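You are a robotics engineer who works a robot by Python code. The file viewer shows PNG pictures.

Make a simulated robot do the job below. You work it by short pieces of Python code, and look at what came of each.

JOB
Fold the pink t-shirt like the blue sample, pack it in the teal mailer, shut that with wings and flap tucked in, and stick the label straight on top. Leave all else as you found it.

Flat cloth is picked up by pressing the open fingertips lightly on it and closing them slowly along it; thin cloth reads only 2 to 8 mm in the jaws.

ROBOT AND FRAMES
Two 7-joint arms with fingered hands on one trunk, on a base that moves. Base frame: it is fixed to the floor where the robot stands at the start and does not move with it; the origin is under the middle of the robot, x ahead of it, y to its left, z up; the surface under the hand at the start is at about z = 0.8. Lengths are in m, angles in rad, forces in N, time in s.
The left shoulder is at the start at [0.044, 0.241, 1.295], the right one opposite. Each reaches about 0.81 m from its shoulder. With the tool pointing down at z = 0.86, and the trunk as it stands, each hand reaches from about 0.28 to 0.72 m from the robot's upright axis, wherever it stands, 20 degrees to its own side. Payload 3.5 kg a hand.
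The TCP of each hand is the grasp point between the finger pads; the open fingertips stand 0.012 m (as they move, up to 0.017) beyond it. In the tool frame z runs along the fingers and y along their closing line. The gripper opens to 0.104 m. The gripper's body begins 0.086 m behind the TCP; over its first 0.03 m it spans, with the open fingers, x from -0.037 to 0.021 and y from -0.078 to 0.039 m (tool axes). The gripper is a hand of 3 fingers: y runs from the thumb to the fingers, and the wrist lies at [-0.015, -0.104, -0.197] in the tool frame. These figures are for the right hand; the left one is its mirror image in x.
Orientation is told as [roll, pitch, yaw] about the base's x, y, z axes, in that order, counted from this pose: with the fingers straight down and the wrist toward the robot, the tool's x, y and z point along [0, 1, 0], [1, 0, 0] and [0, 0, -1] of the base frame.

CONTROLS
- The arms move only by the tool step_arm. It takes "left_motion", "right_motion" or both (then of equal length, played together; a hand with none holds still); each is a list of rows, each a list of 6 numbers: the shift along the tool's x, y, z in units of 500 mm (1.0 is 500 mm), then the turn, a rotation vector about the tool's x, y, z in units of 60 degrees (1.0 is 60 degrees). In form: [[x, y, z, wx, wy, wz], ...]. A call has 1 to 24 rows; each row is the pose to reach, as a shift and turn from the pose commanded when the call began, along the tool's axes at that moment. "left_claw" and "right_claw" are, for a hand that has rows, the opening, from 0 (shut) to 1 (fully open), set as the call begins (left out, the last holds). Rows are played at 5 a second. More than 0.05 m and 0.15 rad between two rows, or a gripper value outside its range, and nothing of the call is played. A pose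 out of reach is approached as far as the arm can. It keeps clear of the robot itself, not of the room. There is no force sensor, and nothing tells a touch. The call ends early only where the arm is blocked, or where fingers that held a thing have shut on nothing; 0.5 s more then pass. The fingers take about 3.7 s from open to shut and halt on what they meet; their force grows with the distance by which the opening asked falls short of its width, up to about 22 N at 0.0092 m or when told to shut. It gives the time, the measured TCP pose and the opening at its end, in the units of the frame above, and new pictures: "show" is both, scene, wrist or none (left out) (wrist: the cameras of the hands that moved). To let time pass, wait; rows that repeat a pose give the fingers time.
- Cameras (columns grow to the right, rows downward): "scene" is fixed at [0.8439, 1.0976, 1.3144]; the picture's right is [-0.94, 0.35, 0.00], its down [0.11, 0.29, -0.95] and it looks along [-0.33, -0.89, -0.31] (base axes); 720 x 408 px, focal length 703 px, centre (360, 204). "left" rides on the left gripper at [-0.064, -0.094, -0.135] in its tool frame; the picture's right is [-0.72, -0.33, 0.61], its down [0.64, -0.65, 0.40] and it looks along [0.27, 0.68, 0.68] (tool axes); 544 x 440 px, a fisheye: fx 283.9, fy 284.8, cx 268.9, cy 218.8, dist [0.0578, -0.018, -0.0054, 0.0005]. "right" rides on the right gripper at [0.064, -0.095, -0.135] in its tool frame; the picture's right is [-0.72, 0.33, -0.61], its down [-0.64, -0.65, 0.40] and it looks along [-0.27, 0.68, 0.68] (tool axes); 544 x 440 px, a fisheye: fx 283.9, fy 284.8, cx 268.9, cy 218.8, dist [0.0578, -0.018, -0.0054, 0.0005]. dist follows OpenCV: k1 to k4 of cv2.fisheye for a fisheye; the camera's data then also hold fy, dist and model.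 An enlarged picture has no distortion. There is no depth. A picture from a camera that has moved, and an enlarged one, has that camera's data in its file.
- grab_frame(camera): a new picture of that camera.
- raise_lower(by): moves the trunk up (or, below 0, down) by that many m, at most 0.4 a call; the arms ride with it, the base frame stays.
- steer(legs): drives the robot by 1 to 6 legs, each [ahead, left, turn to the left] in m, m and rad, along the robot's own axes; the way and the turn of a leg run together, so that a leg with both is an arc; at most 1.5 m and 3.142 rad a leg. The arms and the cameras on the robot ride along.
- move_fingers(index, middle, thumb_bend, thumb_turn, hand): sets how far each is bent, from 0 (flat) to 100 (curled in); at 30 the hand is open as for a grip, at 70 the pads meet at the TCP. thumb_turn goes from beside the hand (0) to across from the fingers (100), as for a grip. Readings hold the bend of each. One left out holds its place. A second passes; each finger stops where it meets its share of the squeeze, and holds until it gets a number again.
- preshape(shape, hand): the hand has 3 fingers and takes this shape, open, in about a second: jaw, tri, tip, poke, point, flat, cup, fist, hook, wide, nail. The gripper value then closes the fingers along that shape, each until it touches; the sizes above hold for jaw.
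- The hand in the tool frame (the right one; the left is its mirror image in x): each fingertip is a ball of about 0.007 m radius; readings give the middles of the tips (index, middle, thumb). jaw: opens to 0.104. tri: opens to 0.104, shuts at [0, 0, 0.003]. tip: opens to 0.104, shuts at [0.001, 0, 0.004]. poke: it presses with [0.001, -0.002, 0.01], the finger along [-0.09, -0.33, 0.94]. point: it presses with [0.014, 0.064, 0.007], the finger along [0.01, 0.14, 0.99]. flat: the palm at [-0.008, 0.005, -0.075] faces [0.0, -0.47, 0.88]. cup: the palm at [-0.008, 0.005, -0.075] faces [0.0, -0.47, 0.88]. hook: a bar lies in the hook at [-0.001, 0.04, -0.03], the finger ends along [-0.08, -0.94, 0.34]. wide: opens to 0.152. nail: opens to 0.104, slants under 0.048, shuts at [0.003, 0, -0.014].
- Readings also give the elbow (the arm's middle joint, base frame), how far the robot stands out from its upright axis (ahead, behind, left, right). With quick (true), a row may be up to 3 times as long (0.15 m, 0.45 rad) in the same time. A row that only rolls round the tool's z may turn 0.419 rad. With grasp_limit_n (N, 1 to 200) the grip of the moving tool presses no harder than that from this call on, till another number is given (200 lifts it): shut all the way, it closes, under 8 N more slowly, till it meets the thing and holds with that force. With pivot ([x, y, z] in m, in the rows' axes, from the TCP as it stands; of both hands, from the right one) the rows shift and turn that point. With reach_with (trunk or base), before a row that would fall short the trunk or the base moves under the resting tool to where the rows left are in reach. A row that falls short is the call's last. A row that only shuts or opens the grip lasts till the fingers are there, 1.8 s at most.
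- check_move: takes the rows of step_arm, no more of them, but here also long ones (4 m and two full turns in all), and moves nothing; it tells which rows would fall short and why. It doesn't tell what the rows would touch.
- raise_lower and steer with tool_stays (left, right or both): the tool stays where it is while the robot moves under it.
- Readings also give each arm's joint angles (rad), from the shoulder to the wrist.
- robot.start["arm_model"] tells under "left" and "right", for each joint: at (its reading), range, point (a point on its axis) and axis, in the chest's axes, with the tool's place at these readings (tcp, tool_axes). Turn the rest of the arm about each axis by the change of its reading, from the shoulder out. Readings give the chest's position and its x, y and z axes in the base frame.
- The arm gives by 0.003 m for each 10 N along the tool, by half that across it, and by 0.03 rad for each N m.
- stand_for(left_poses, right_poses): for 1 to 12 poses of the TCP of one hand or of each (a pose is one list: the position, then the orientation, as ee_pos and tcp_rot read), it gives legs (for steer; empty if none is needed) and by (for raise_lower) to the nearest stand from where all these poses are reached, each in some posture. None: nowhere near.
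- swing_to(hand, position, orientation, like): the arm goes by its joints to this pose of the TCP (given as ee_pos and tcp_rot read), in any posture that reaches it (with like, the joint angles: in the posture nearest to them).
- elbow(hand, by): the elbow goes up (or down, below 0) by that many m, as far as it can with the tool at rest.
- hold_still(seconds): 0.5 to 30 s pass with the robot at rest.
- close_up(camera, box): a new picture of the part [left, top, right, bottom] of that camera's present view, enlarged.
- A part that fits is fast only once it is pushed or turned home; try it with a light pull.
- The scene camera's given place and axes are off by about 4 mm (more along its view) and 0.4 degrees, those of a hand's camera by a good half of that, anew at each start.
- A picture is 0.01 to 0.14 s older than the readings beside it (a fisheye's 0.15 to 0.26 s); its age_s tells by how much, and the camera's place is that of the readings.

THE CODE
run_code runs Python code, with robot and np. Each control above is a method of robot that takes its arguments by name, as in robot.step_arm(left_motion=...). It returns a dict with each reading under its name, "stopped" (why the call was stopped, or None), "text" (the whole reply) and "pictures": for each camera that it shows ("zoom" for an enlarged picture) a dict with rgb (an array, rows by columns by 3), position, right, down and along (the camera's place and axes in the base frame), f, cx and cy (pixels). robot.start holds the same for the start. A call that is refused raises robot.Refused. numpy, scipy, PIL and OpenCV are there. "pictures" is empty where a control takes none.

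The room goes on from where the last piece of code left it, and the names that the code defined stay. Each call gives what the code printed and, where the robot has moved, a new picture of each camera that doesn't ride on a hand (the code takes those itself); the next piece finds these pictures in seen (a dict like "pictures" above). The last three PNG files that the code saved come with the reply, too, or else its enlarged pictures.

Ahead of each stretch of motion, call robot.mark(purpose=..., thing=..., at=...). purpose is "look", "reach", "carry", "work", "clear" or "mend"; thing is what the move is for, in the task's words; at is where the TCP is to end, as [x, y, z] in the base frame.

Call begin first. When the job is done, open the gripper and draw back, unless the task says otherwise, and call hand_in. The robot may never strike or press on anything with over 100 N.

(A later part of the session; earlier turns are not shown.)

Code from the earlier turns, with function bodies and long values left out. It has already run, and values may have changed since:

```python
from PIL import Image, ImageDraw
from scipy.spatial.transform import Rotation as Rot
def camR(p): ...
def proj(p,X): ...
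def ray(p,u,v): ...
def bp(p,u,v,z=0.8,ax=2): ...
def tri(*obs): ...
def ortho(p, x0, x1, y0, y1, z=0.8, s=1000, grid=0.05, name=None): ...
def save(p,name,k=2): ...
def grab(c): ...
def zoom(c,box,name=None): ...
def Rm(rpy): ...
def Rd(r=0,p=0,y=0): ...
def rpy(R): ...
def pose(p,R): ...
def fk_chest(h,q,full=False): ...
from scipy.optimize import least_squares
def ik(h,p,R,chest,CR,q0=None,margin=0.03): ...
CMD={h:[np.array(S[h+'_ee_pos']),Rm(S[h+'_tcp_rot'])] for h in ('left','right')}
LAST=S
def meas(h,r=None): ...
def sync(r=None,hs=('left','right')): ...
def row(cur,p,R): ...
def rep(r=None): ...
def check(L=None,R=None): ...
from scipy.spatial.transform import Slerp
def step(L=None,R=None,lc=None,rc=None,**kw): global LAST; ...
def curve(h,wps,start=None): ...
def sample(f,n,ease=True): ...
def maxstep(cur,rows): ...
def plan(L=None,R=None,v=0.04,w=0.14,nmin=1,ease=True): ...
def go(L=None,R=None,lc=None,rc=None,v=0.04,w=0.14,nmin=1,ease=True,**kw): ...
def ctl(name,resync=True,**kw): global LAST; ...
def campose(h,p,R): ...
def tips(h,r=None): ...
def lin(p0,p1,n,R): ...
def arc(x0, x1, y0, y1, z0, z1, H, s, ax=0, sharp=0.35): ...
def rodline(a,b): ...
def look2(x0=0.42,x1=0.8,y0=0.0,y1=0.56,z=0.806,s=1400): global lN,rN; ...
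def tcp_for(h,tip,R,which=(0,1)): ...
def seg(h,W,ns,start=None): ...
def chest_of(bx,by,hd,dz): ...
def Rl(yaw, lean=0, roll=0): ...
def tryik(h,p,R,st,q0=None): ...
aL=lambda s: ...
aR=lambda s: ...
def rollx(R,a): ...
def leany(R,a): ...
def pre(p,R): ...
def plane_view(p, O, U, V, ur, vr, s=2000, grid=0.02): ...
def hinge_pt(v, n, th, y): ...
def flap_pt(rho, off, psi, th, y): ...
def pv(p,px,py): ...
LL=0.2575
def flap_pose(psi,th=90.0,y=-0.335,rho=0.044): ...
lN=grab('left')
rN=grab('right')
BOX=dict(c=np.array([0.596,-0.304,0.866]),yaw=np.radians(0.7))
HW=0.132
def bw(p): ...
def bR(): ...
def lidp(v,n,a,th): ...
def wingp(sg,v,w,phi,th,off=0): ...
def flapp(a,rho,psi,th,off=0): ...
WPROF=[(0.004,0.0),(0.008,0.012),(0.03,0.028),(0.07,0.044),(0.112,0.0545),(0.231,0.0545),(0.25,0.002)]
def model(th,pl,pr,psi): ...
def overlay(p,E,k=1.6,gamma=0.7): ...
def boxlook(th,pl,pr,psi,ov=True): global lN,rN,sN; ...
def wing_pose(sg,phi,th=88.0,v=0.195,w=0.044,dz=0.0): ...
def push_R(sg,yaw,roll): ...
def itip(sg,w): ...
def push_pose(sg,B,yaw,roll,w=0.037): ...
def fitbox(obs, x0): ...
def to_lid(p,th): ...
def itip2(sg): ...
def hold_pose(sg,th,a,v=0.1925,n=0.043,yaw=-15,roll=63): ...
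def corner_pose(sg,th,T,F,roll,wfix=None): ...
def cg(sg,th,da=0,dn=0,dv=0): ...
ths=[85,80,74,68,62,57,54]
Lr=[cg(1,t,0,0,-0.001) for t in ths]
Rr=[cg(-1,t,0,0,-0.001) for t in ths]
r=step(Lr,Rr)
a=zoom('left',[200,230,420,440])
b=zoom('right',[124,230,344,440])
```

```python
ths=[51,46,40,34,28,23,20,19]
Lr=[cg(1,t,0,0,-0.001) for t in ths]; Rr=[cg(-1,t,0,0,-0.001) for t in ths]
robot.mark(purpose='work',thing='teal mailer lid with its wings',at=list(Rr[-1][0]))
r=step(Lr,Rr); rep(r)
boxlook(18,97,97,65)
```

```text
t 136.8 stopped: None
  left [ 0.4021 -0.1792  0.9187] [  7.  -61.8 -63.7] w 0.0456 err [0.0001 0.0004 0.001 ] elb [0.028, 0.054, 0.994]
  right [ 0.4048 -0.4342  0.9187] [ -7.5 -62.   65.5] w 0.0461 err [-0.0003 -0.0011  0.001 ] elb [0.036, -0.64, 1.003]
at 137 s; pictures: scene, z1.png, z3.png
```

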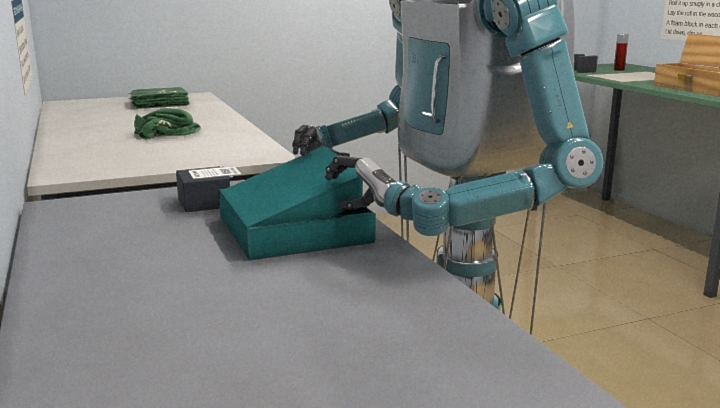

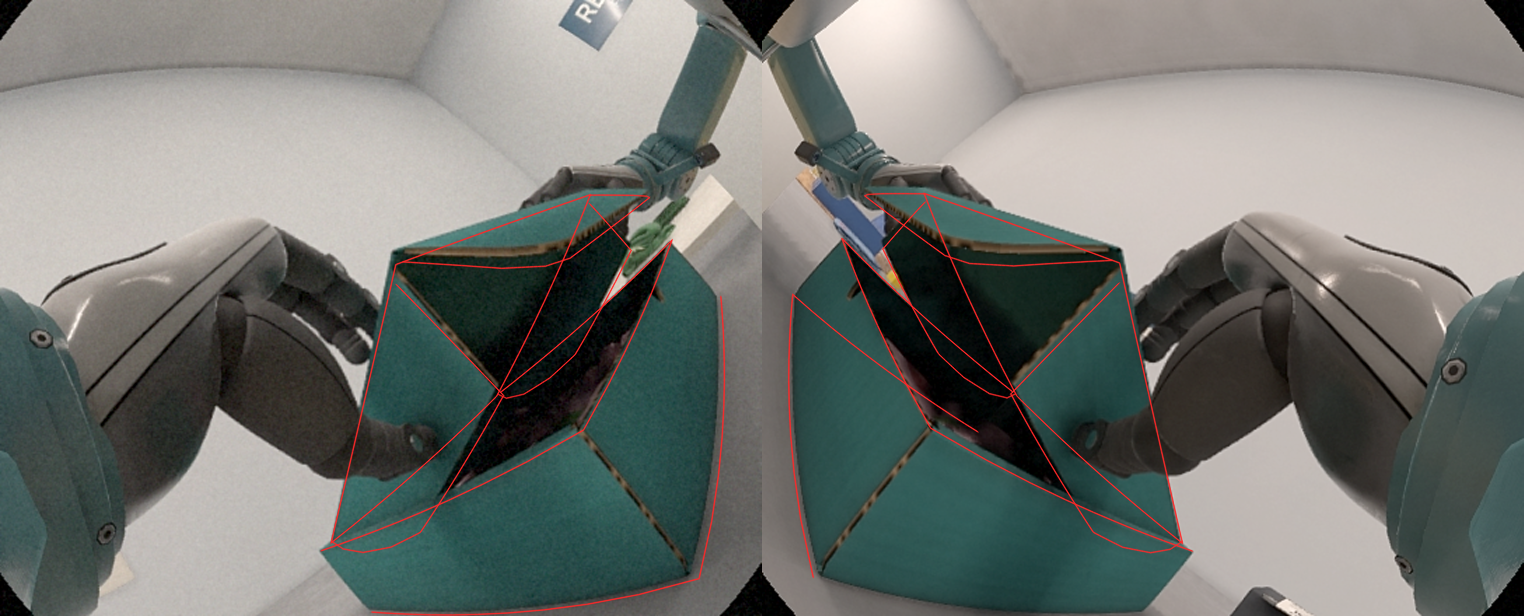

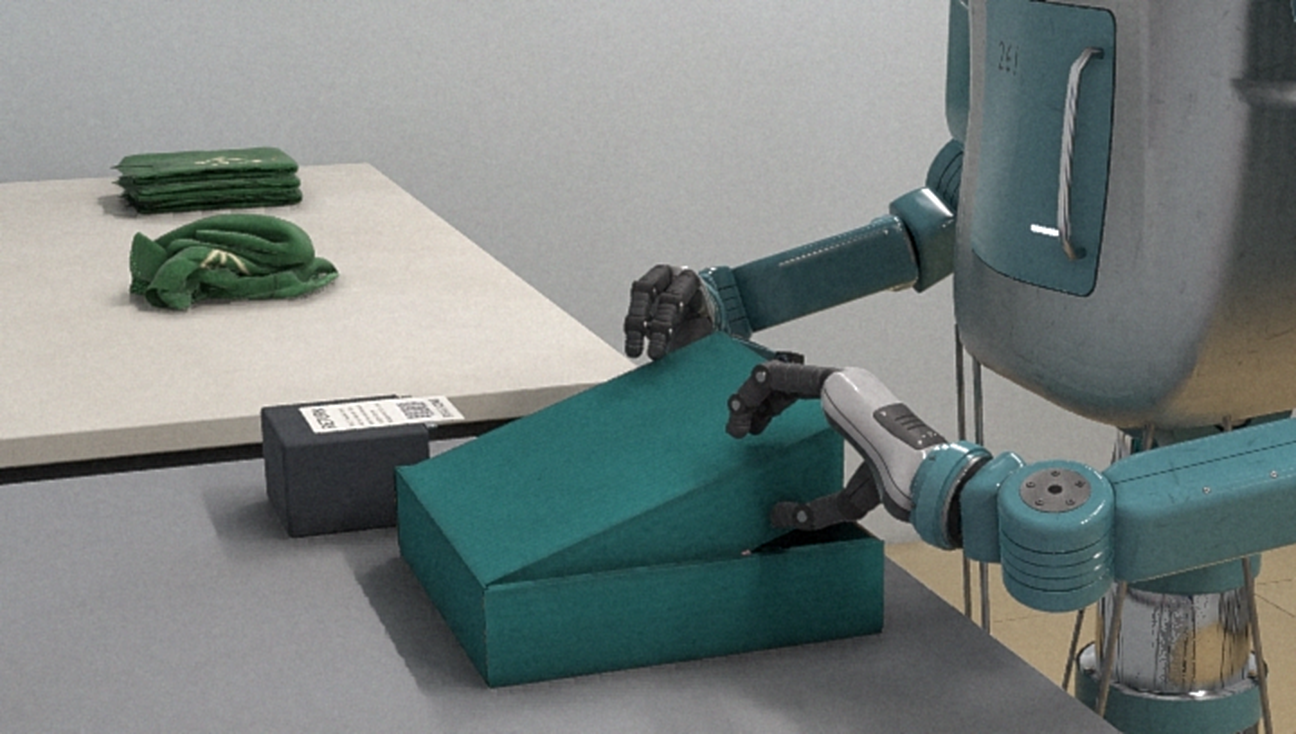

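```python
am=robot.start['arm_model']
print({h:[j['range'] for j in am[h]['joints']] if 'joints' in am[h] else am[h] for h in ('left','right')})
print(LAST['left_joint angles'],LAST['right_joint angles'])
save(lN,'z1.png',2.5); save(rN,'z2.png',2.5)
```

```text
{'left': {'at': [-0.19722, 0.27646, -0.08552, 2.47889, 0.09983, -1.54479, 0.26878], 'range': [[-1.15192, 2.96706], [-0.40143, 2.56563], [-2.56563, 2.56563], [0.03491, 2.51327], [-2.86234, 2.86234], [-2.00713, 2.00713], [-3.00197, 3.00197]], 'point': [[0.02, 0.1735, 0.0], [0.02, 0.2405, 0.0], [0.0029, 0.2652, -0.0854], [-0.0089, 0.3205, -0.2908], [0.0763, 0.2998, -0.2581], [0.2177, 0.2494, -0.1427], [0.2536, 0.2495, -0.1844]], 'axis': [[0.0, -1.0, 0.0], [0.9806, 0.0, -0.1959], [0.1885, -0.2729, 0.9434], [-0.1371, -0.9585, -0.2499], [-0.7469, 0.2657, -0.6095], [-0.2012, -0.964, -0.1737], [-0.6529, -0.0002, 0.7574]], 'slides': [False, False, False, False, False, False, False], 'tcp': [0.3349, 0.2344, -0.3327], 'tool_axes': [[0.0001, 1.0, 0.0003], [0.9978, -0.0001, 0.0656], [0.0656, 0.0003, -0.9978]]}, 'right': {'at': [0.5503, 0.27367, -0.67963, 2.04186, 0.10838, -1.74184, 0.73566], 'range': [[-1.15192, 2.96706], [-0.40143, 2.56563], [-2.56563, 2.56563], [0.03491, 2.51327], [-2.86234, 2.86234], [-2.00713, 2.00713], [-3.00197, 3.00197]], 'point': [[0.02, -0.1735, 0.0], [0.02, -0.2405, 0.0], [0.0656, -0.265, -0.0743], [0.1935, -0.3046, -0.24], [0.2555, -0.2447, -0.2036], [0.339, -0.1194, -0.0889], [0.375, -0.1194, -0.1305]], 'axis': [[0.0, -1.0, 0.0], [-0.8524, 0.0, -0.5229], [0.5035, -0.2702, -0.8207], [0.4258, -0.7489, 0.5078], [0.4414, 0.6618, 0.6059], [0.5087, -0.7408, 0.4386], [0.6533, 0.0003, -0.7571]], 'slides': [False, False, False, False, False, False, False], 'tcp': [0.4563, -0.1043, -0.2788], 'tool_axes': [[-0.0008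, 1.0, -0.0003], [0.9978, 0.0008, 0.0661], [0.0661, -0.0002, -0.9978]]}}
[-0.243, 0.323, -0.108, 1.761, 2.185, -0.908, -1.976] [-0.223, 0.41, -0.023, 1.682, 2.283, -1.035, -1.977]
at 137 s; pictures: z1.png, z2.png
```

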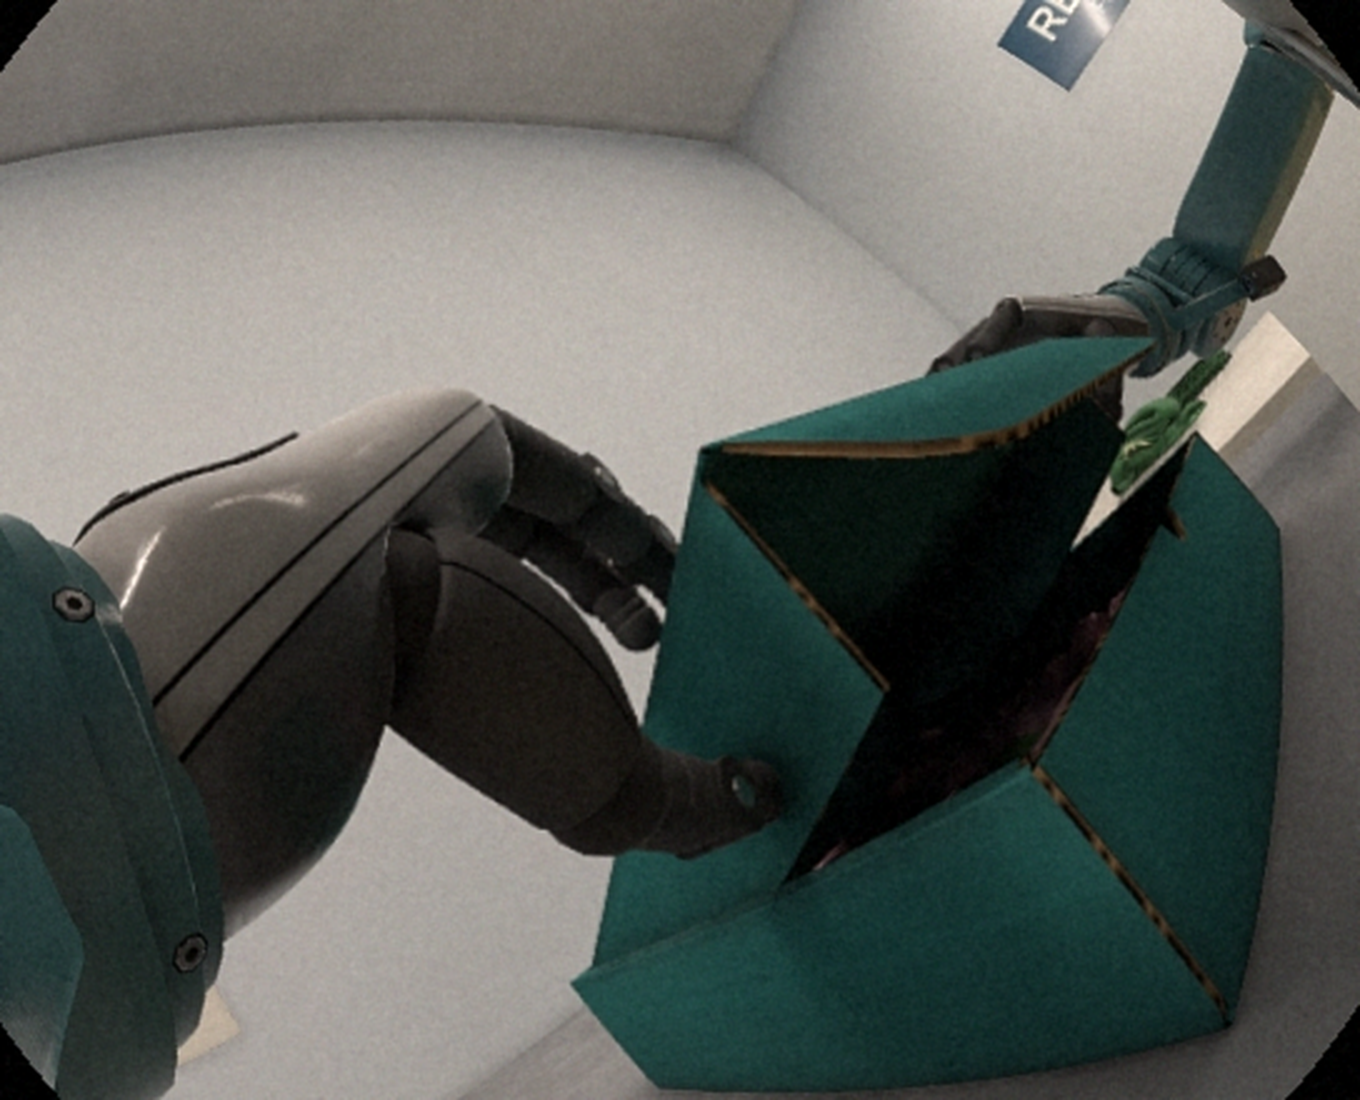

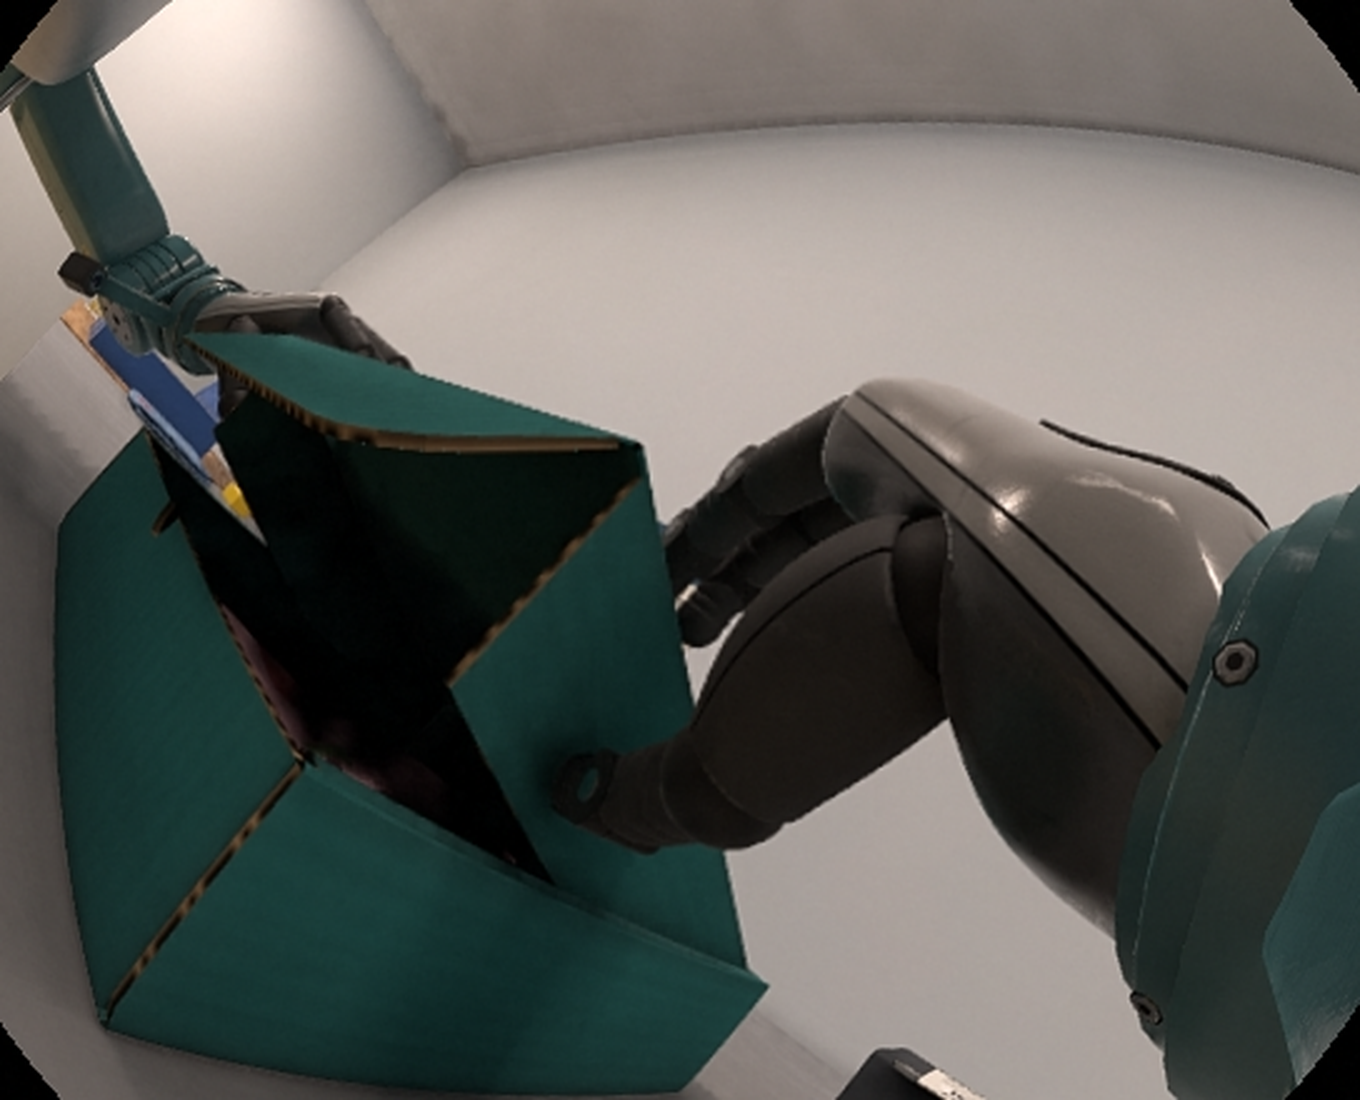

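```python
k=2.5
print(WPROF)
P={'FLtop':((1033,765),(144,430)),'FLbot':((1230,1022),(59,527)),'FRtop':((1196,434),(303,765)),'FRbot':((1279,529),(105,1022)),'notch':((1183,538),(157,533)),
'lidL':((701,447),(290,335)),'lidR':((1055,338),(641,443)),'wingLtip':((888,688),(217,425)),'wingRtip':((1122,430),(451,683))}
X={}
for n,(a,b) in P.items():
    X[n],e=tri((lN,a[0]/k,a[1]/k),(rN,b[0]/k,b[1]/k)); print(n,X[n],e,'lid19',to_lid(X[n],19).round(4))
obs=[(lN,701/k,447/k,lambda x:lidp(LL,-0.0015,HW,x[0])),(rN,641/k,443/k,lambda x:lidp(LL,-0.0015,-HW,x[0])),
     (lN,1152/k,338/k,lambda x:flapp(-0.113,0.056,x[1],x[0])),(rN,187/k,335/k,lambda x:flapp(0.113,0.056,x[1],x[0])),
     (lN,1020/k,425/k,lambda x:flapp(x[2],0.056,x[1],x[0],0.0015)),(rN,325/k,420/k,lambda x:flapp(-x[2],0.056,x[1],x[0],0.0015))]
s=least_squares(lambda x:np.concatenate([proj(p,fn(x))-[u,v] for p,u,v,fn in obs]),[19,65,0.11],x_scale=[1,1,0.003]); print(s.x,s.fun.round(1))
print(bp(lN,573/k,985/k,0.866),bp(rN,769/k,987/k,0.866))
boxlook(s.x[0],97,97,s.x[1])
```

```text
[(0.004, 0.0), (0.008, 0.012), (0.03, 0.028), (0.07, 0.044), (0.112, 0.0545), (0.231, 0.0545), (0.25, 0.002)]
FLtop [ 0.3303 -0.1661  0.8659] [0.0008, 0.0008] lid19 [0.2496 0.086  0.1411]
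FLbot [ 0.3307 -0.1661  0.8019] [0.0009, 0.0009] lid19 [0.2284 0.1464 0.1411]
FRtop [ 0.3344 -0.4472  0.8655] [0.0004, 0.0004] lid19 [ 0.2488  0.0862 -0.14  ]
FRbot [ 0.3343 -0.449   0.8026] [0.0007, 0.0007] lid19 [ 0.2285  0.1457 -0.1418]
notch [ 0.3322 -0.3061  0.8562] [0.0003, 0.0003] lid19 [0.2462 0.0952 0.0011]
lidL [ 0.3458 -0.1746  0.9493] [0.0001, 0.0001] lid19 [0.2622 0.0022 0.1324]
lidR [ 0.3486 -0.4391  0.9487] [0.0004, 0.0004] lid19 [ 0.2624  0.0029 -0.1321]
wingLtip [ 0.3527 -0.1764  0.8917] [0.0012, 0.0012] lid19 [0.2369 0.0544 0.1306]
wingRtip [ 0.3573 -0.4343  0.8918] [0.0017, 0.0017] lid19 [ 0.2356  0.0538 -0.1274]
[18.52753065 62.51006906  0.1018539 ] [-3.2  6.8  4.6  7.3  1.5  2.1  0.3  2.1 -0.6 -0.9  0.5 -0.8]
[ 0.58904129 -0.15925498  0.866     ] [ 0.58733    -0.45067312  0.866     ]
at 137 s; pictures: z1.png, z3.png
```

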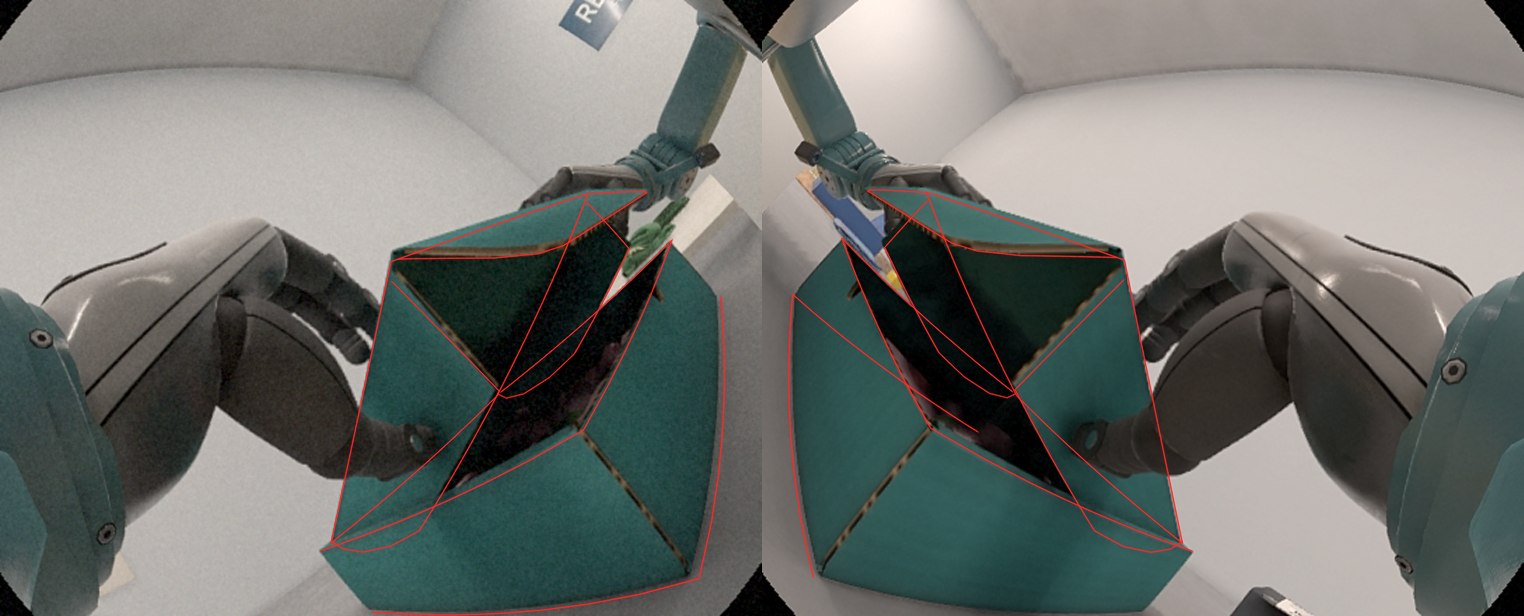

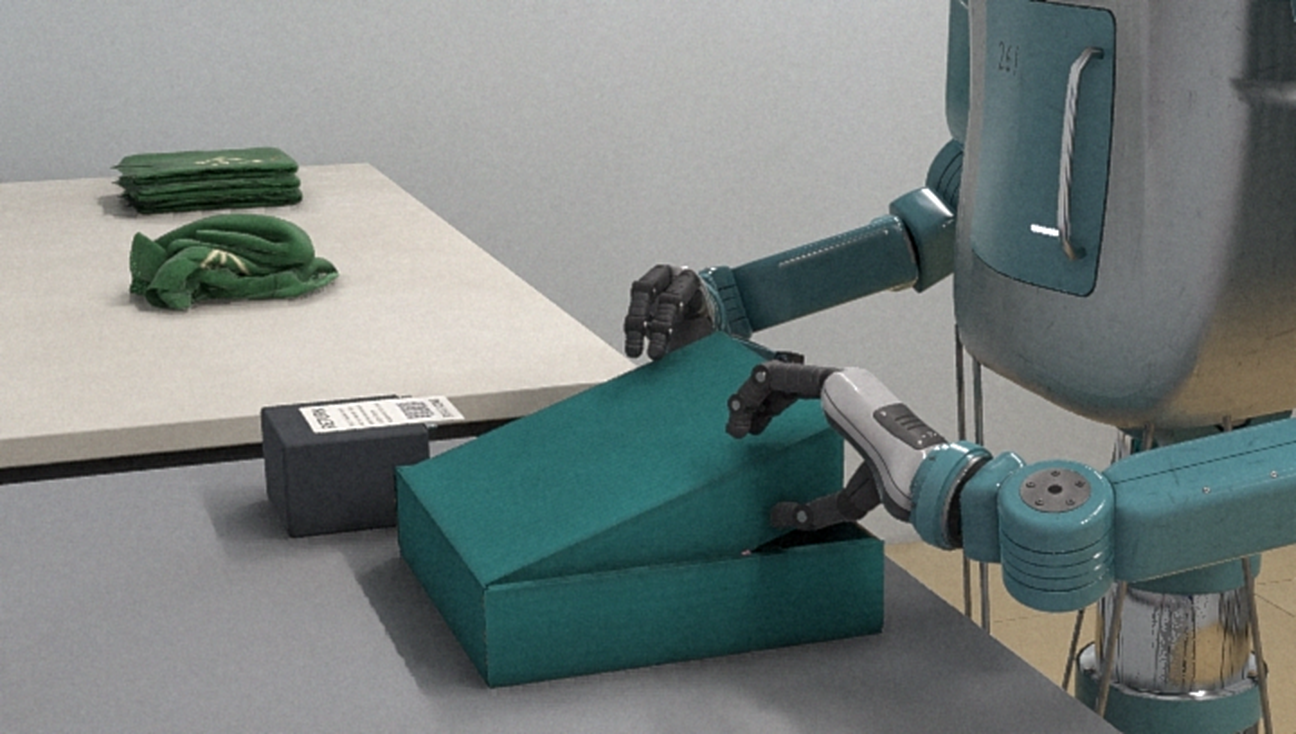

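```python
LL=0.261
def pose2(h,T,F,roll):
    """T,F world ball centres of thumb and index; roll (deg) about the closing line: 0 = fingers as far down as they can, + = fingers point toward +y"""
    sg=1 if h=='left' else -1
    T=np.array(T,float);F=np.array(F,float); y=F-T; y/=np.linalg.norm(y)
    for it in range(5):
        dn=np.array([0,0,-1.]); z0=dn-(dn@y)*y; z0/=np.linalg.norm(z0)
        z=Rot.from_rotvec(y*np.radians(roll)).apply(z0); xx=np.cross(y,z)
        R=np.array([xx,y,z]).T
        off=-sg*0.006*xx+0.001*z
        y=F-off-T; d=np.linalg.norm(y); y/=d
    w=d-0.0145
    return T-R@np.array([0,-(w/2+0.0075),0.0025]),R,w
ST=(0.0425,-0.28,0,-0.02)
print(LAST['chest'] if 'chest' in LAST else [k for k in LAST if 'chest' in k])
for aT,vT,roll in [(0.03,0.088,-20),(0.03,0.088,-35),(0.05,0.08,-25),(0.05,0.08,-40),(0.07,0.068,-30)]:
    T=lidp(vT,-0.0105,aT,18.5); F=bw([0.013,0.0,-0.016])
    p,R,w=pose2('left',T,F,roll); print(aT,vT,roll,'w',round(w,4),'z',R[:,2].round(2)); tryik('left',p,R,ST)
print()
for da,roll in [(0.02,30),(0.02,45),(0.035,30),(0.035,45),(0.05,30),(0.035,55)]:
    for th in (18.5,9.5):
        T=lidp(0.2595,0.033,0,th); F=lidp(0.205,-0.0105,da,th)
        p,R,w=pose2('right',T,F,roll); print(da,roll,th,'w',round(w,4),'z',R[:,2].round(2),'cam',(p+R@np.array([0.064,-0.095,-0.135])).round(3)); tryik('right',p,R,ST,q0=[0.2,0.8,-0.5,2.0,0.8,-1.3,-0.3])
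```

```text
['chest position', 'chest axes']
0.03 0.088 -20 w 0.097 z [-0.53 -0.22 -0.82]
left [ 0.564 -0.286  0.878] e 0.0 0.0 q [ 0.93 -0.08 -0.6   0.87  0.62 -1.41  0.45] elb [ 0.331 -0.08   1.095] wr [ 0.581 -0.206  1.087] d 0.551
0.03 0.088 -35 w 0.097 z [-0.54 -0.46 -0.71]
left [ 0.564 -0.285  0.877] e 0.0 0.0 q [ 0.86 -0.01 -0.52  0.9   0.8  -1.34  0.47] elb [ 0.321 -0.058  1.079] wr [ 0.581 -0.16   1.062] d 0.548
0.05 0.08 -25 w 0.0969 z [-0.57 -0.19 -0.8 ]
left [ 0.569 -0.276  0.877] e 0.0 0.0 q [ 1.04 -0.05 -0.73  0.68  0.91 -1.32  0.2 ] elb [ 0.349 -0.072  1.119] wr [ 0.602 -0.184  1.078] d 0.566
0.05 0.08 -40 w 0.0969 z [-0.62 -0.41 -0.67]
left [ 0.568 -0.276  0.876] e 0.0 0.0 q [ 1.05 -0.   -0.74  0.54  1.2  -1.25  0.14] elb [ 0.352 -0.06   1.121] wr [ 0.61  -0.142  1.05 ] d 0.574
0.07 0.068 -30 w 0.0978 z [-0.61 -0.14 -0.78]
left [ 0.575 -0.267  0.875] e 0.0032 0.018 q [ 1.22 -0.14 -0.9   0.21  1.28 -1.23 -0.25] elb [ 0.367 -0.104  1.167] wr [ 0.622 -0.165  1.069] d 0.583

0.02 30 18.5 w 0.0578 z [ 0.14  0.55 -0.83] cam [ 0.243 -0.343  1.043]
right [ 0.373 -0.301  0.93 ] e 0.0 0.0 q [-0.32  0.09 -0.37  2.32  0.32 -0.9   0.15] elb [-0.002 -0.538  0.987] wr [ 0.253 -0.443  1.054] d 0.284
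0.02 30 9.5 w 0.0578 z [ 0.25  0.58 -0.78] cam [ 0.222 -0.349  0.986]
right [ 0.366 -0.301  0.894] e 0.0 0.0 q [-0.42  0.13 -0.35  2.17  0.54 -0.55 -0.15] elb [-0.03  -0.549  0.999] wr [ 0.231 -0.449  0.995] d 0.321
0.02 45 18.5 w 0.0578 z [ 0.03  0.73 -0.68] cam [ 0.258 -0.38   1.037]
right [ 0.373 -0.301  0.929] e 0.0 0.0 q [-0.26  0.23 -0.3   2.2   0.79 -0.78  0.09] elb [ 0.017 -0.581  0.988] wr [ 0.275 -0.479  1.023] d 0.315
0.02 45 9.5 w 0.0578 z [ 0.11  0.76 -0.64] cam [ 0.238 -0.386  0.98 ]
right [ 0.366 -0.301  0.893] e 0.0 0.0 q [-0.29  0.35 -0.4   2.04  1.12 -0.45 -0.3 ] elb [ 0.013 -0.613  0.997] wr [ 0.259 -0.483  0.966] d 0.354
0.035 30 18.5 w 0.0633 z [ 0.02  0.56 -0.83] cam [ 0.257 -0.359  1.046]
right [ 0.374 -0.293  0.93 ] e 0.0 0.0 q [-0.15  0.24 -0.41  2.26  0.55 -0.97  0.13] elb [ 0.049 -0.582  0.981] wr [ 0.287 -0.455  1.057] d 0.3
0.035 30 9.5 w 0.0633 z [ 0.1   0.61 -0.79] cam [ 0.239 -0.369  0.991]
right [ 0.366 -0.293  0.894] e 0.0 0.0 q [-0.24  0.3  -0.42  2.13  0.74 -0.65 -0.14] elb [ 0.024 -0.599  0.99 ] wr [ 0.269 -0.464  1.   ] d 0.332
0.035 45 18.5 w 0.0633 z [-0.13  0.72 -0.68] cam [ 0.278 -0.393  1.04 ]
right [ 0.374 -0.293  0.929] e 0.0 0.0 q [-0.09  0.34 -0.37  2.11  1.01 -0.87  0.03] elb [ 0.068 -0.611  0.987] wr [ 0.315 -0.486  1.026] d 0.337
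0.035 45 9.5 w 0.0633 z [-0.07  0.76 -0.65] cam [ 0.262 -0.402  0.985]
right [ 0.367 -0.293  0.893] e 0.0 0.0 q [-0.16  0.33 -0.36  1.96  1.29 -0.71 -0.42] elb [ 0.048 -0.608  0.988] wr [ 0.303 -0.493  0.971] d 0.372
0.05 30 18.5 w 0.0711 z [-0.1   0.54 -0.84] cam [ 0.273 -0.368  1.05 ]
right [ 0.374 -0.285  0.93 ] e 0.0 0.0 q [-0.    0.32 -0.46  2.19  0.74 -1.03  0.08] elb [ 0.093 -0.604  0.984] wr [ 0.319 -0.458  1.061] d 0.318
0.05 30 9.5 w 0.0711 z [-0.03  0.59 -0.8 ] cam [ 0.258 -0.379  0.997]
right [ 0.367 -0.285  0.894] e 0.0 0.0 q [-0.08  0.37 -0.48  2.07  0.92 -0.76 -0.2 ] elb [ 0.069 -0.618  0.989] wr [ 0.305 -0.468  1.007] d 0.347
0.035 55 18.5 w 0.0633 z [-0.22  0.8  -0.55] cam [ 0.293 -0.413  1.03 ]
right [ 0.374 -0.293  0.928] e 0.0 0.0 q [-0.07  0.33 -0.32  1.98  1.3  -0.89 -0.13] elb [ 0.075 -0.608  0.986] wr [ 0.333 -0.501  0.999] d 0.367
0.035 55 9.5 w 0.0633 z [-0.18  0.83 -0.53] cam [ 0.278 -0.421  0.976]
right [ 0.367 -0.293  0.893] e 0.0 0.0 q [-0.13  0.22 -0.25  1.81  1.5  -0.93 -0.57] elb [ 0.057 -0.58   0.98 ] wr [ 0.324 -0.506  0.946] d 0.404
at 137 s; pictures: none, as the robot has not moved
```

```python
pr,Rr_=meas('right',LAST)
def to_tool_plane(pic,u,v,p,R,x=0.0):
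    o=R.T@(np.array(pic['position'])-p); d=R.T@ray(pic,u,v); t=(x-o[0])/d[0]; return o+t*d,t
for nme,(u,v),wpx in [('tip',(575,785),60),('pin',(600,800),80),('mid',(660,800),100),('joint',(725,785),130),('thick',(830,690),215),('base',(920,600),180)]:
    for x in (0.0,0.008):
        q,t=to_tool_plane(rN,u/2.5,v/2.5,pr,Rr_,x); print(nme,x,q.round(4),'radius',round(t*wpx/2.5/284/2,4))
print(LAST['right_fingertips'])
zz=zoom('scene',[310,135,410,225]); save(zz,'z1.png',1.8)
pl,Rl_=meas('left',LAST); print(zz['rgb'].shape)
```

```text
tip 0.0 [ 0.     -0.0262  0.0132] radius 0.0074
tip 0.008 [ 0.008  -0.0346 -0.0055] radius 0.0065
pin 0.0 [ 0.     -0.033  -0.0029] radius 0.009
pin 0.008 [ 0.008  -0.0406 -0.0195] radius 0.0078
mid 0.0 [ 0.     -0.0368 -0.0268] radius 0.0097
mid 0.008 [ 0.008  -0.044  -0.0405] radius 0.0085
joint 0.0 [ 0.     -0.0371 -0.0454] radius 0.0114
joint 0.008 [ 0.008  -0.0441 -0.0567] radius 0.0099
thick 0.0 [ 0.     -0.0231 -0.0653] radius 0.0179
thick 0.008 [ 0.008  -0.0319 -0.0741] radius 0.0156
base 0.0 [ 0.     -0.0107 -0.0817] radius 0.0149
base 0.008 [ 0.008  -0.0211 -0.0885] radius 0.013
[[0.006, 0.0302, 0.0042], [-0.0106, 0.03, 0.004], [0.0001, -0.031, 0.0032]]
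(408, 720, 3)
at 137 s; pictures: z1.png
```

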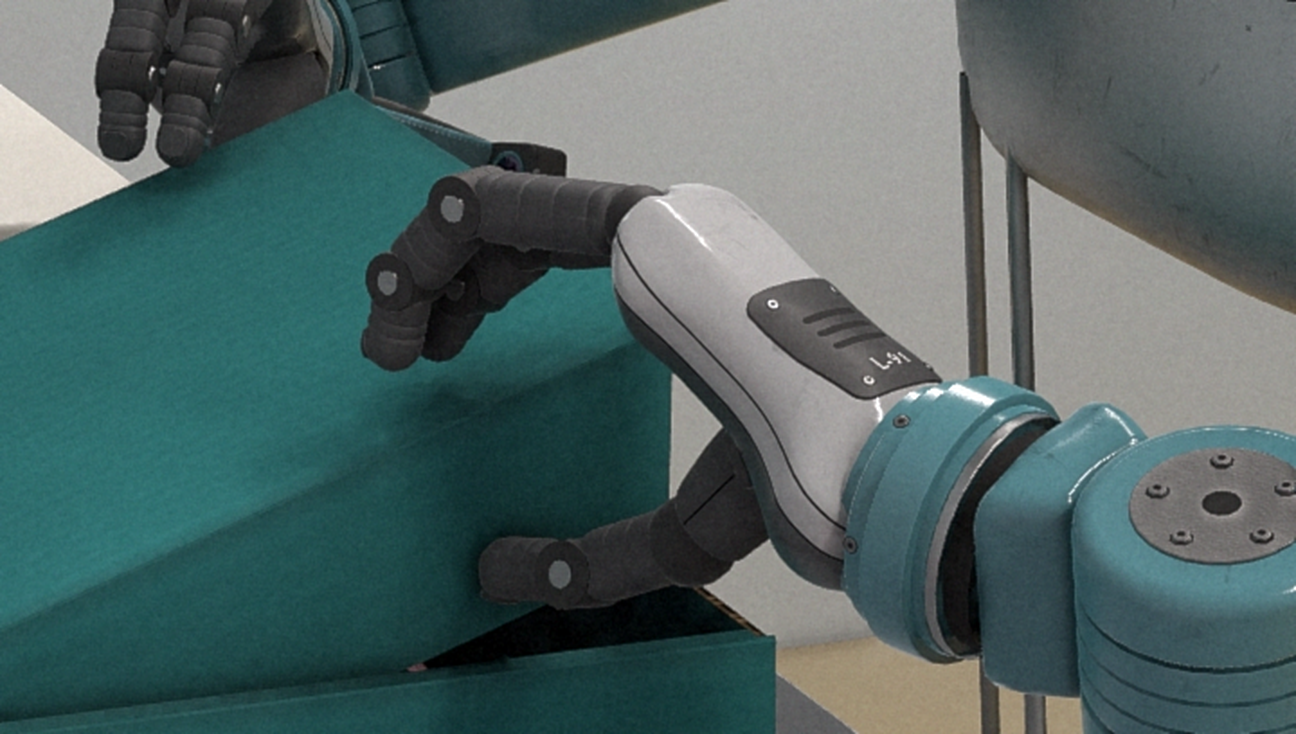

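```python
def thumb_pts(w):
    d=-(w-0.046)/2
    return [((0,-0.031+d,0.003),0.0075),((0.004,-0.039+d*0.85,-0.015),0.009),((0.005,-0.041+d*0.65,-0.035),0.0095),((0.006,-0.043+d*0.4,-0.054),0.011),((0.008,-0.032+d*0.25,-0.074),0.017),((0.008,-0.02,-0.09),0.014),((-0.008,0.005,-0.078),0.004)]
def dist_wedge(q,th,psi):
    v,n,a=to_lid(q,th); f=np.radians(psi)
    def dseg(P,A,B):
        P,A,B=map(np.array,(P,A,B)); t=np.clip((P-A)@(B-A)/((B-A)@(B-A)),0,1); return np.linalg.norm(P-A-t*(B-A))
    d=min(dseg((v,n),(0,0),(LL,0)),dseg((v,n),(LL,0),(LL+0.055*np.cos(f),0.055*np.sin(f))))
    return np.hypot(d,max(0,abs(a)-0.132))-0.0015
def dist_wall(q):
    b=bR().T@(np.array(q)-BOX['c']); dx=max(-0.2637-b[0],b[0]+0.2607,0); return np.linalg.norm([dx,max(b[2],0),max(abs(b[1])-0.142,0)])
for aT,da,vF,roll in [(-0.05,0.015,0.222,40),(-0.05,0.015,0.222,50),(-0.05,0.025,0.222,40),(-0.07,0.015,0.222,40),(-0.07,0.015,0.215,45),(-0.07,0.005,0.215,50),(-0.07,0.025,0.215,40)]:
    for th in (16,9.5):
        T=flapp(aT,0.033,108,th,0.009); F=lidp(vF,-0.0105,aT+da,th)
        p,R,w=pose2('right',T,F,roll)
        cl=[round(dist_wedge(p+R@np.array(q),th,108)-r,3) for q,r in thumb_pts(w)]
        cw=[round(dist_wall(p+R@np.array(q))-r,3) for q,r in thumb_pts(w)]
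        mid=to_lid(p+R@np.array([-0.0106,w/2+0.007,0.004]),th)
        print(aT,da,vF,roll,th,'w',round(w,4),'cam',(p+R@np.array([0.064,-0.095,-0.135])).round(3),'clear',np.array(cl),'wall',min(cw),'middle n',mid[1].round(4)); tryik('right',p,R,ST,q0=[0.0,0.4,-0.4,2.0,0.9,-0.7,-0.2])
```

```text
-0.05 0.015 0.222 40 16 w 0.0453 cam [ 0.219 -0.423  0.999] clear [0.    0.012 0.018 0.023 0.02  0.03  0.028] wall 0.031 middle n -0.0035
right [ 0.363 -0.353  0.921] e 0.0 0.0 q [-0.4   0.5  -0.33  2.19  1.07 -0.32 -0.24] elb [-0.009 -0.657  1.024] wr [ 0.234 -0.522  0.992] d 0.317
-0.05 0.015 0.222 40 9.5 w 0.0453 cam [ 0.209 -0.427  0.955] clear [0.    0.011 0.017 0.022 0.018 0.028 0.027] wall 0.001 middle n -0.0032
right [ 0.358 -0.354  0.894] e 0.0 0.0 q [-0.21  0.76 -0.7   2.03  0.87  0.16  0.04] elb [ 0.046 -0.716  1.048] wr [ 0.226 -0.526  0.947] d 0.355
-0.05 0.015 0.222 50 16 w 0.0453 cam [ 0.231 -0.447  0.993] clear [0.    0.01  0.014 0.018 0.01  0.018 0.021] wall 0.031 middle n -0.0019
right [ 0.363 -0.353  0.921] e 0.0 0.0 q [-0.39  0.29 -0.12  2.07  1.54 -0.66 -0.66] elb [-0.016 -0.604  1.004] wr [ 0.255 -0.543  0.971] d 0.346
-0.05 0.015 0.222 50 9.5 w 0.0453 cam [ 0.222 -0.451  0.95 ] clear [0.    0.01  0.014 0.017 0.008 0.016 0.02 ] wall 0.001 middle n -0.0016
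right [ 0.359 -0.353  0.894] e 0.0 0.0 q [ 0.06  0.89 -0.99  1.91  0.69  0.37  0.47] elb [ 0.103 -0.74   1.066] wr [ 0.249 -0.546  0.927] d 0.383
-0.05 0.025 0.222 40 16 w 0.0486 cam [ 0.237 -0.442  1.004] clear [0.    0.009 0.012 0.014 0.012 0.025 0.032] wall 0.031 middle n -0.0038
right [ 0.364 -0.348  0.921] e 0.0 0.0 q [-0.3   0.5  -0.28  2.13  1.34 -0.55 -0.43] elb [ 0.018 -0.658  1.015] wr [ 0.27  -0.537  0.996] d 0.331
-0.05 0.025 0.222 40 9.5 w 0.0486 cam [ 0.229 -0.448  0.961] clear [0.    0.008 0.011 0.012 0.009 0.022 0.03 ] wall 0.001 middle n -0.0032
right [ 0.359 -0.348  0.894] e 0.0 0.0 q [-0.35  0.27 -0.13  1.98  1.58 -0.75 -0.91] elb [-0.006 -0.598  0.999] wr [ 0.265 -0.542  0.953] d 0.366
-0.07 0.015 0.222 40 16 w 0.0453 cam [ 0.22  -0.443  0.999] clear [0.    0.012 0.018 0.023 0.02  0.03  0.028] wall 0.031 middle n -0.0035
right [ 0.363 -0.373  0.921] e 0.0 0.0 q [-0.4   0.61 -0.33  2.19  1.18 -0.24 -0.26] elb [-1.000e-03 -6.860e-01  1.039e+00] wr [ 0.234 -0.542  0.992] d 0.318
-0.07 0.015 0.222 40 9.5 w 0.0453 cam [ 0.209 -0.447  0.955] clear [0.    0.011 0.017 0.022 0.018 0.028 0.027] wall 0.001 middle n -0.0032
right [ 0.358 -0.374  0.894] e 0.0 0.0 q [-0.2   0.84 -0.71  2.03  0.84  0.21  0.12] elb [ 0.052 -0.733  1.062] wr [ 0.226 -0.546  0.947] d 0.356
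-0.07 0.015 0.215 45 16 w 0.0499 cam [ 0.233 -0.451  1.007] clear [0.    0.01  0.014 0.018 0.013 0.024 0.027] wall 0.031 middle n -0.002
right [ 0.367 -0.373  0.92 ] e 0.0 0.0 q [-0.4   0.49 -0.22  2.16  1.3  -0.45 -0.32] elb [-0.008 -0.658  1.024] wr [ 0.248 -0.549  0.992] d 0.325
-0.07 0.015 0.215 45 9.5 w 0.0499 cam [ 0.221 -0.454  0.964] clear [0.    0.01  0.014 0.017 0.012 0.023 0.026] wall 0.001 middle n -0.0017
right [ 0.362 -0.373  0.894] e 0.0 0.0 q [-0.11  0.89 -0.79  2.01  0.88  0.2   0.25] elb [ 0.073 -0.742  1.069] wr [ 0.239 -0.552  0.949] d 0.36
-0.07 0.005 0.215 50 16 w 0.0484 cam [ 0.223 -0.444  1.001] clear [0.    0.012 0.018 0.023 0.017 0.025 0.019] wall 0.031 middle n -0.0008
right [ 0.366 -0.379  0.92 ] e 0.0 0.0 q [-0.42  0.62 -0.36  2.16  1.21 -0.12 -0.12] elb [-0.005 -0.688  1.042] wr [ 0.225 -0.542  0.979] d 0.326
-0.07 0.005 0.215 50 9.5 w 0.0484 cam [ 0.21  -0.444  0.958] clear [0.    0.012 0.018 0.023 0.017 0.024 0.019] wall 0.001 middle n -0.0008
right [ 0.361 -0.379  0.893] e 0.0 0.0 q [-0.27  0.78 -0.65  2.    0.87  0.26  0.21] elb [ 0.034 -0.72   1.054] wr [ 0.215 -0.542  0.936] d 0.362
-0.07 0.025 0.215 40 16 w 0.053 cam [ 0.243 -0.454  1.013] clear [0.    0.008 0.011 0.013 0.012 0.027 0.034] wall 0.031 middle n -0.0032
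right [ 0.367 -0.368  0.92 ] e 0.0 0.0 q [-0.31  0.54 -0.24  2.16  1.26 -0.57 -0.28] elb [ 0.017 -0.669  1.021] wr [ 0.271 -0.551  1.006] d 0.325
-0.07 0.025 0.215 40 9.5 w 0.053 cam [ 0.232 -0.46   0.971] clear [0.    0.008 0.01  0.011 0.01  0.024 0.032] wall 0.001 middle n -0.0027
right [ 0.362 -0.368  0.894] e 0.0 0.0 q [-0.37  0.35 -0.12  2.02  1.53 -0.69 -0.77] elb [-0.007 -0.619  1.006] wr [ 0.263 -0.556  0.963] d 0.357
at 137 s; pictures: none, as the robot has not moved
```

```python
TH=18.45
print([to_lid(q,TH).round(4) for q in tips('left')],[to_lid(q,TH).round(4) for q in tips('right')])
def tipsat(h,p,R,w):
    m=-1 if h=='left' else 1
    return np.array([[0.006*m,w/2+0.007,0.004],[-0.0106*m,w/2+0.007,0.004],[0,-w/2-0.008,0.003]])@R.T+p
def tobox(q): return (np.atleast_2d(q)-BOX['c'])@bR()
pLb,RLb,wLb=pose2('left',lidp(0.088,-0.0098,0.03,TH),bw([0.012,0.0,-0.014]),-22)
print(pLb,wLb,tobox(tipsat('left',pLb,RLb,wLb)).round(4))
p0,R0=CMD['left']
def mix(Ra,Rb,t): return Slerp([0,1],Rot.from_matrix([Ra,Rb]))(t).as_matrix()
print('rot',np.degrees(Rot.from_matrix(R0.T@RLb).magnitude()))
WL=[(p0+np.array([0.005,0.016,0.02]),mix(R0,RLb,0.1)),(p0+np.array([0.05,-0.01,0.07]),mix(R0,RLb,0.4)),(pLb+np.array([-0.02,0.015,0.07]),mix(R0,RLb,0.85)),(pLb+np.array([0.008,0,0.022]),RLb),(pLb+np.array([0.005,0,0.004]),RLb),(pLb,RLb)]
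Lr=seg('left',WL,[2,4,6,3,2,1])
# right: pivot about the index tip so the thumb lets the wing out to the wall
pr0,Rr0=CMD['right']; piv=tipsat('right',pr0,Rr0,0.046)[0]; ev=lidp(1,0,0,TH)-lidp(0,0,0,TH)
def pivot(p,R,c,ax,deg):
    Q=Rot.from_rotvec(np.array(ax)/np.linalg.norm(ax)*np.radians(deg)).as_matrix(); return c+Q@(p-c),Q@R
pr1=pivot(pr0,Rr0,piv,ev,7); print([to_lid(q,TH).round(4) for q in tipsat('right',*pr1,0.046)])
Rr=[pivot(pr0,Rr0,piv,ev,7*min(1,(i+1)/2)) for i in range(len(Lr))]
for i,(p,R) in enumerate(Lr):
    w=min(wLb,0.046+0.028*0.2*(i+1)); print(i,p.round(3),round(w,3),[to_lid(q,TH).round(3) for q in tipsat('left',p,R,w)])
t=check(Lr,Rr)
```

```text
[array([ 0.2041, -0.013 ,  0.1083]), array([ 0.1907, -0.0185,  0.1162]), array([0.1951, 0.0396, 0.1381])] [array([ 0.2044, -0.013 , -0.1088]), array([ 0.1915, -0.0183, -0.1178]), array([ 0.1949,  0.0399, -0.1386])]
[ 0.56354404 -0.28586683  0.87891058] 0.0950999241282066 [[ 0.0117 -0.0001 -0.0144]
 [ 0.0127  0.0155 -0.0199]
 [-0.0811  0.03    0.037 ]]
rot 99.26897870523737
[array([ 0.2039, -0.012 , -0.108 ]), array([ 0.1908, -0.0185, -0.1159]), array([ 0.1943,  0.0366, -0.144 ])]
0 [ 0.404 -0.168  0.927] 0.052 [array([ 0.203, -0.024,  0.117]), array([ 0.19 , -0.029,  0.126]), array([0.198, 0.034, 0.151])]
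1 [ 0.407 -0.164  0.938] 0.057 [array([ 0.2  , -0.037,  0.12 ]), array([ 0.187, -0.041,  0.13 ]), array([0.201, 0.025, 0.157])]
2 [ 0.414 -0.166  0.952] 0.063 [array([ 0.193, -0.054,  0.116]), array([ 0.18 , -0.057,  0.126]), array([0.205, 0.011, 0.157])]
3 [ 0.425 -0.172  0.968] 0.068 [array([ 0.182, -0.074,  0.107]), array([ 0.169, -0.075,  0.118]), array([ 0.205, -0.007,  0.153])]
4 [ 0.438 -0.181  0.982] 0.074 [array([ 0.168, -0.091,  0.097]), array([ 0.155, -0.091,  0.109]), array([ 0.203, -0.025,  0.146])]
5 [ 0.452 -0.19   0.988] 0.08 [array([ 0.151, -0.1  ,  0.087]), array([ 0.139, -0.099,  0.099]), array([ 0.199, -0.036,  0.138])]
6 [ 0.466 -0.201  0.986] 0.085 [array([ 0.13 , -0.1  ,  0.075]), array([ 0.119, -0.098,  0.087]), array([ 0.192, -0.041,  0.128])]
7 [ 0.482 -0.215  0.982] 0.091 [array([ 0.108, -0.098,  0.06 ]), array([ 0.098, -0.095,  0.073]), array([ 0.182, -0.045,  0.113])]
8 [ 0.499 -0.231  0.976] 0.095 [array([ 0.084, -0.093,  0.044]), array([ 0.075, -0.089,  0.057]), array([ 0.17 , -0.049,  0.097])]
9 [ 0.515 -0.247  0.968] 0.095 [array([ 0.063, -0.085,  0.029]), array([ 0.055, -0.081,  0.043]), array([ 0.156, -0.052,  0.079])]
10 [ 0.531 -0.261  0.958] 0.095 [array([ 0.043, -0.075,  0.017]), array([ 0.036, -0.07 ,  0.032]), array([ 0.141, -0.055,  0.063])]
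11 [ 0.544 -0.271  0.949] 0.095 [array([ 0.026, -0.063,  0.01 ]), array([ 0.021, -0.058,  0.025]), array([ 0.128, -0.056,  0.051])]
12 [ 0.556 -0.278  0.935] 0.095 [array([ 0.009, -0.049,  0.004]), array([ 0.005, -0.044,  0.02 ]), array([ 0.113, -0.051,  0.042])]
13 [ 0.567 -0.284  0.916] 0.095 [array([-0.007, -0.031,  0.   ]), array([-0.011, -0.026,  0.016]), array([ 0.097, -0.041,  0.034])]
14 [ 0.572 -0.286  0.901] 0.095 [array([-0.016, -0.013, -0.   ]), array([-0.019, -0.009,  0.015]), array([ 0.088, -0.033,  0.03 ])]
15 [ 0.571 -0.286  0.89 ] 0.095 [array([-0.019, -0.003, -0.   ]), array([-0.021,  0.002,  0.015]), array([ 0.085, -0.023,  0.03 ])]
16 [ 0.569 -0.286  0.883] 0.095 [array([-0.019,  0.005, -0.   ]), array([-0.022,  0.009,  0.015]), array([ 0.085, -0.015,  0.03 ])]
17 [ 0.564 -0.286  0.879] 0.095 [array([-0.016,  0.01 , -0.   ]), array([-0.018,  0.015,  0.016]), array([ 0.089, -0.009,  0.03 ])]
every row is in reach
left fingertips at the last pose, as now bent (base frame): [[0.587, -0.299, 0.864], [0.588, -0.283, 0.858], [0.536, -0.28, 0.892]]
right fingertips at the last pose, as now bent (base frame): [[0.408, -0.414, 0.943], [0.423, -0.422, 0.945], [0.402, -0.45, 0.894]]
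at 137 s; pictures: scene
```

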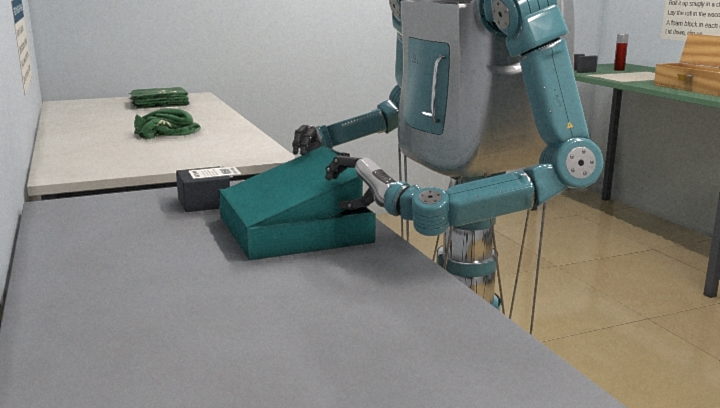

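```python
robot.mark(purpose='reach',thing='teal mailer, to hold it from behind',at=list(pLb))
r=step(Lr,Rr,lc=wLb/0.104); rep(r)
print(tobox(tips('left')).round(4))
boxlook(TH,91,91,66)
zz=zoom('scene',[195,140,315,230]); save(zz,'z2.png',1.8)
```

```text
t 141.2 stopped: None
  left [ 0.5639 -0.2856  0.8793] [-22.   28.6 -13.8] w 0.0963 err [0.0004 0.0003 0.0004] elb [0.336, -0.06, 1.098]
  right [ 0.4061 -0.4362  0.9208] [-12.2 -55.8  71.7] w 0.0461 err [ 0.0002 -0.0003  0.0008] elb [0.04, -0.66, 1.011]
[[-0.0032  0.0007  0.0565]
 [ 0.01    0.0072  0.0471]
 [-0.0659  0.029  -0.0305]]
at 141 s; pictures: scene, z1.png, z3.png, z2.png
```

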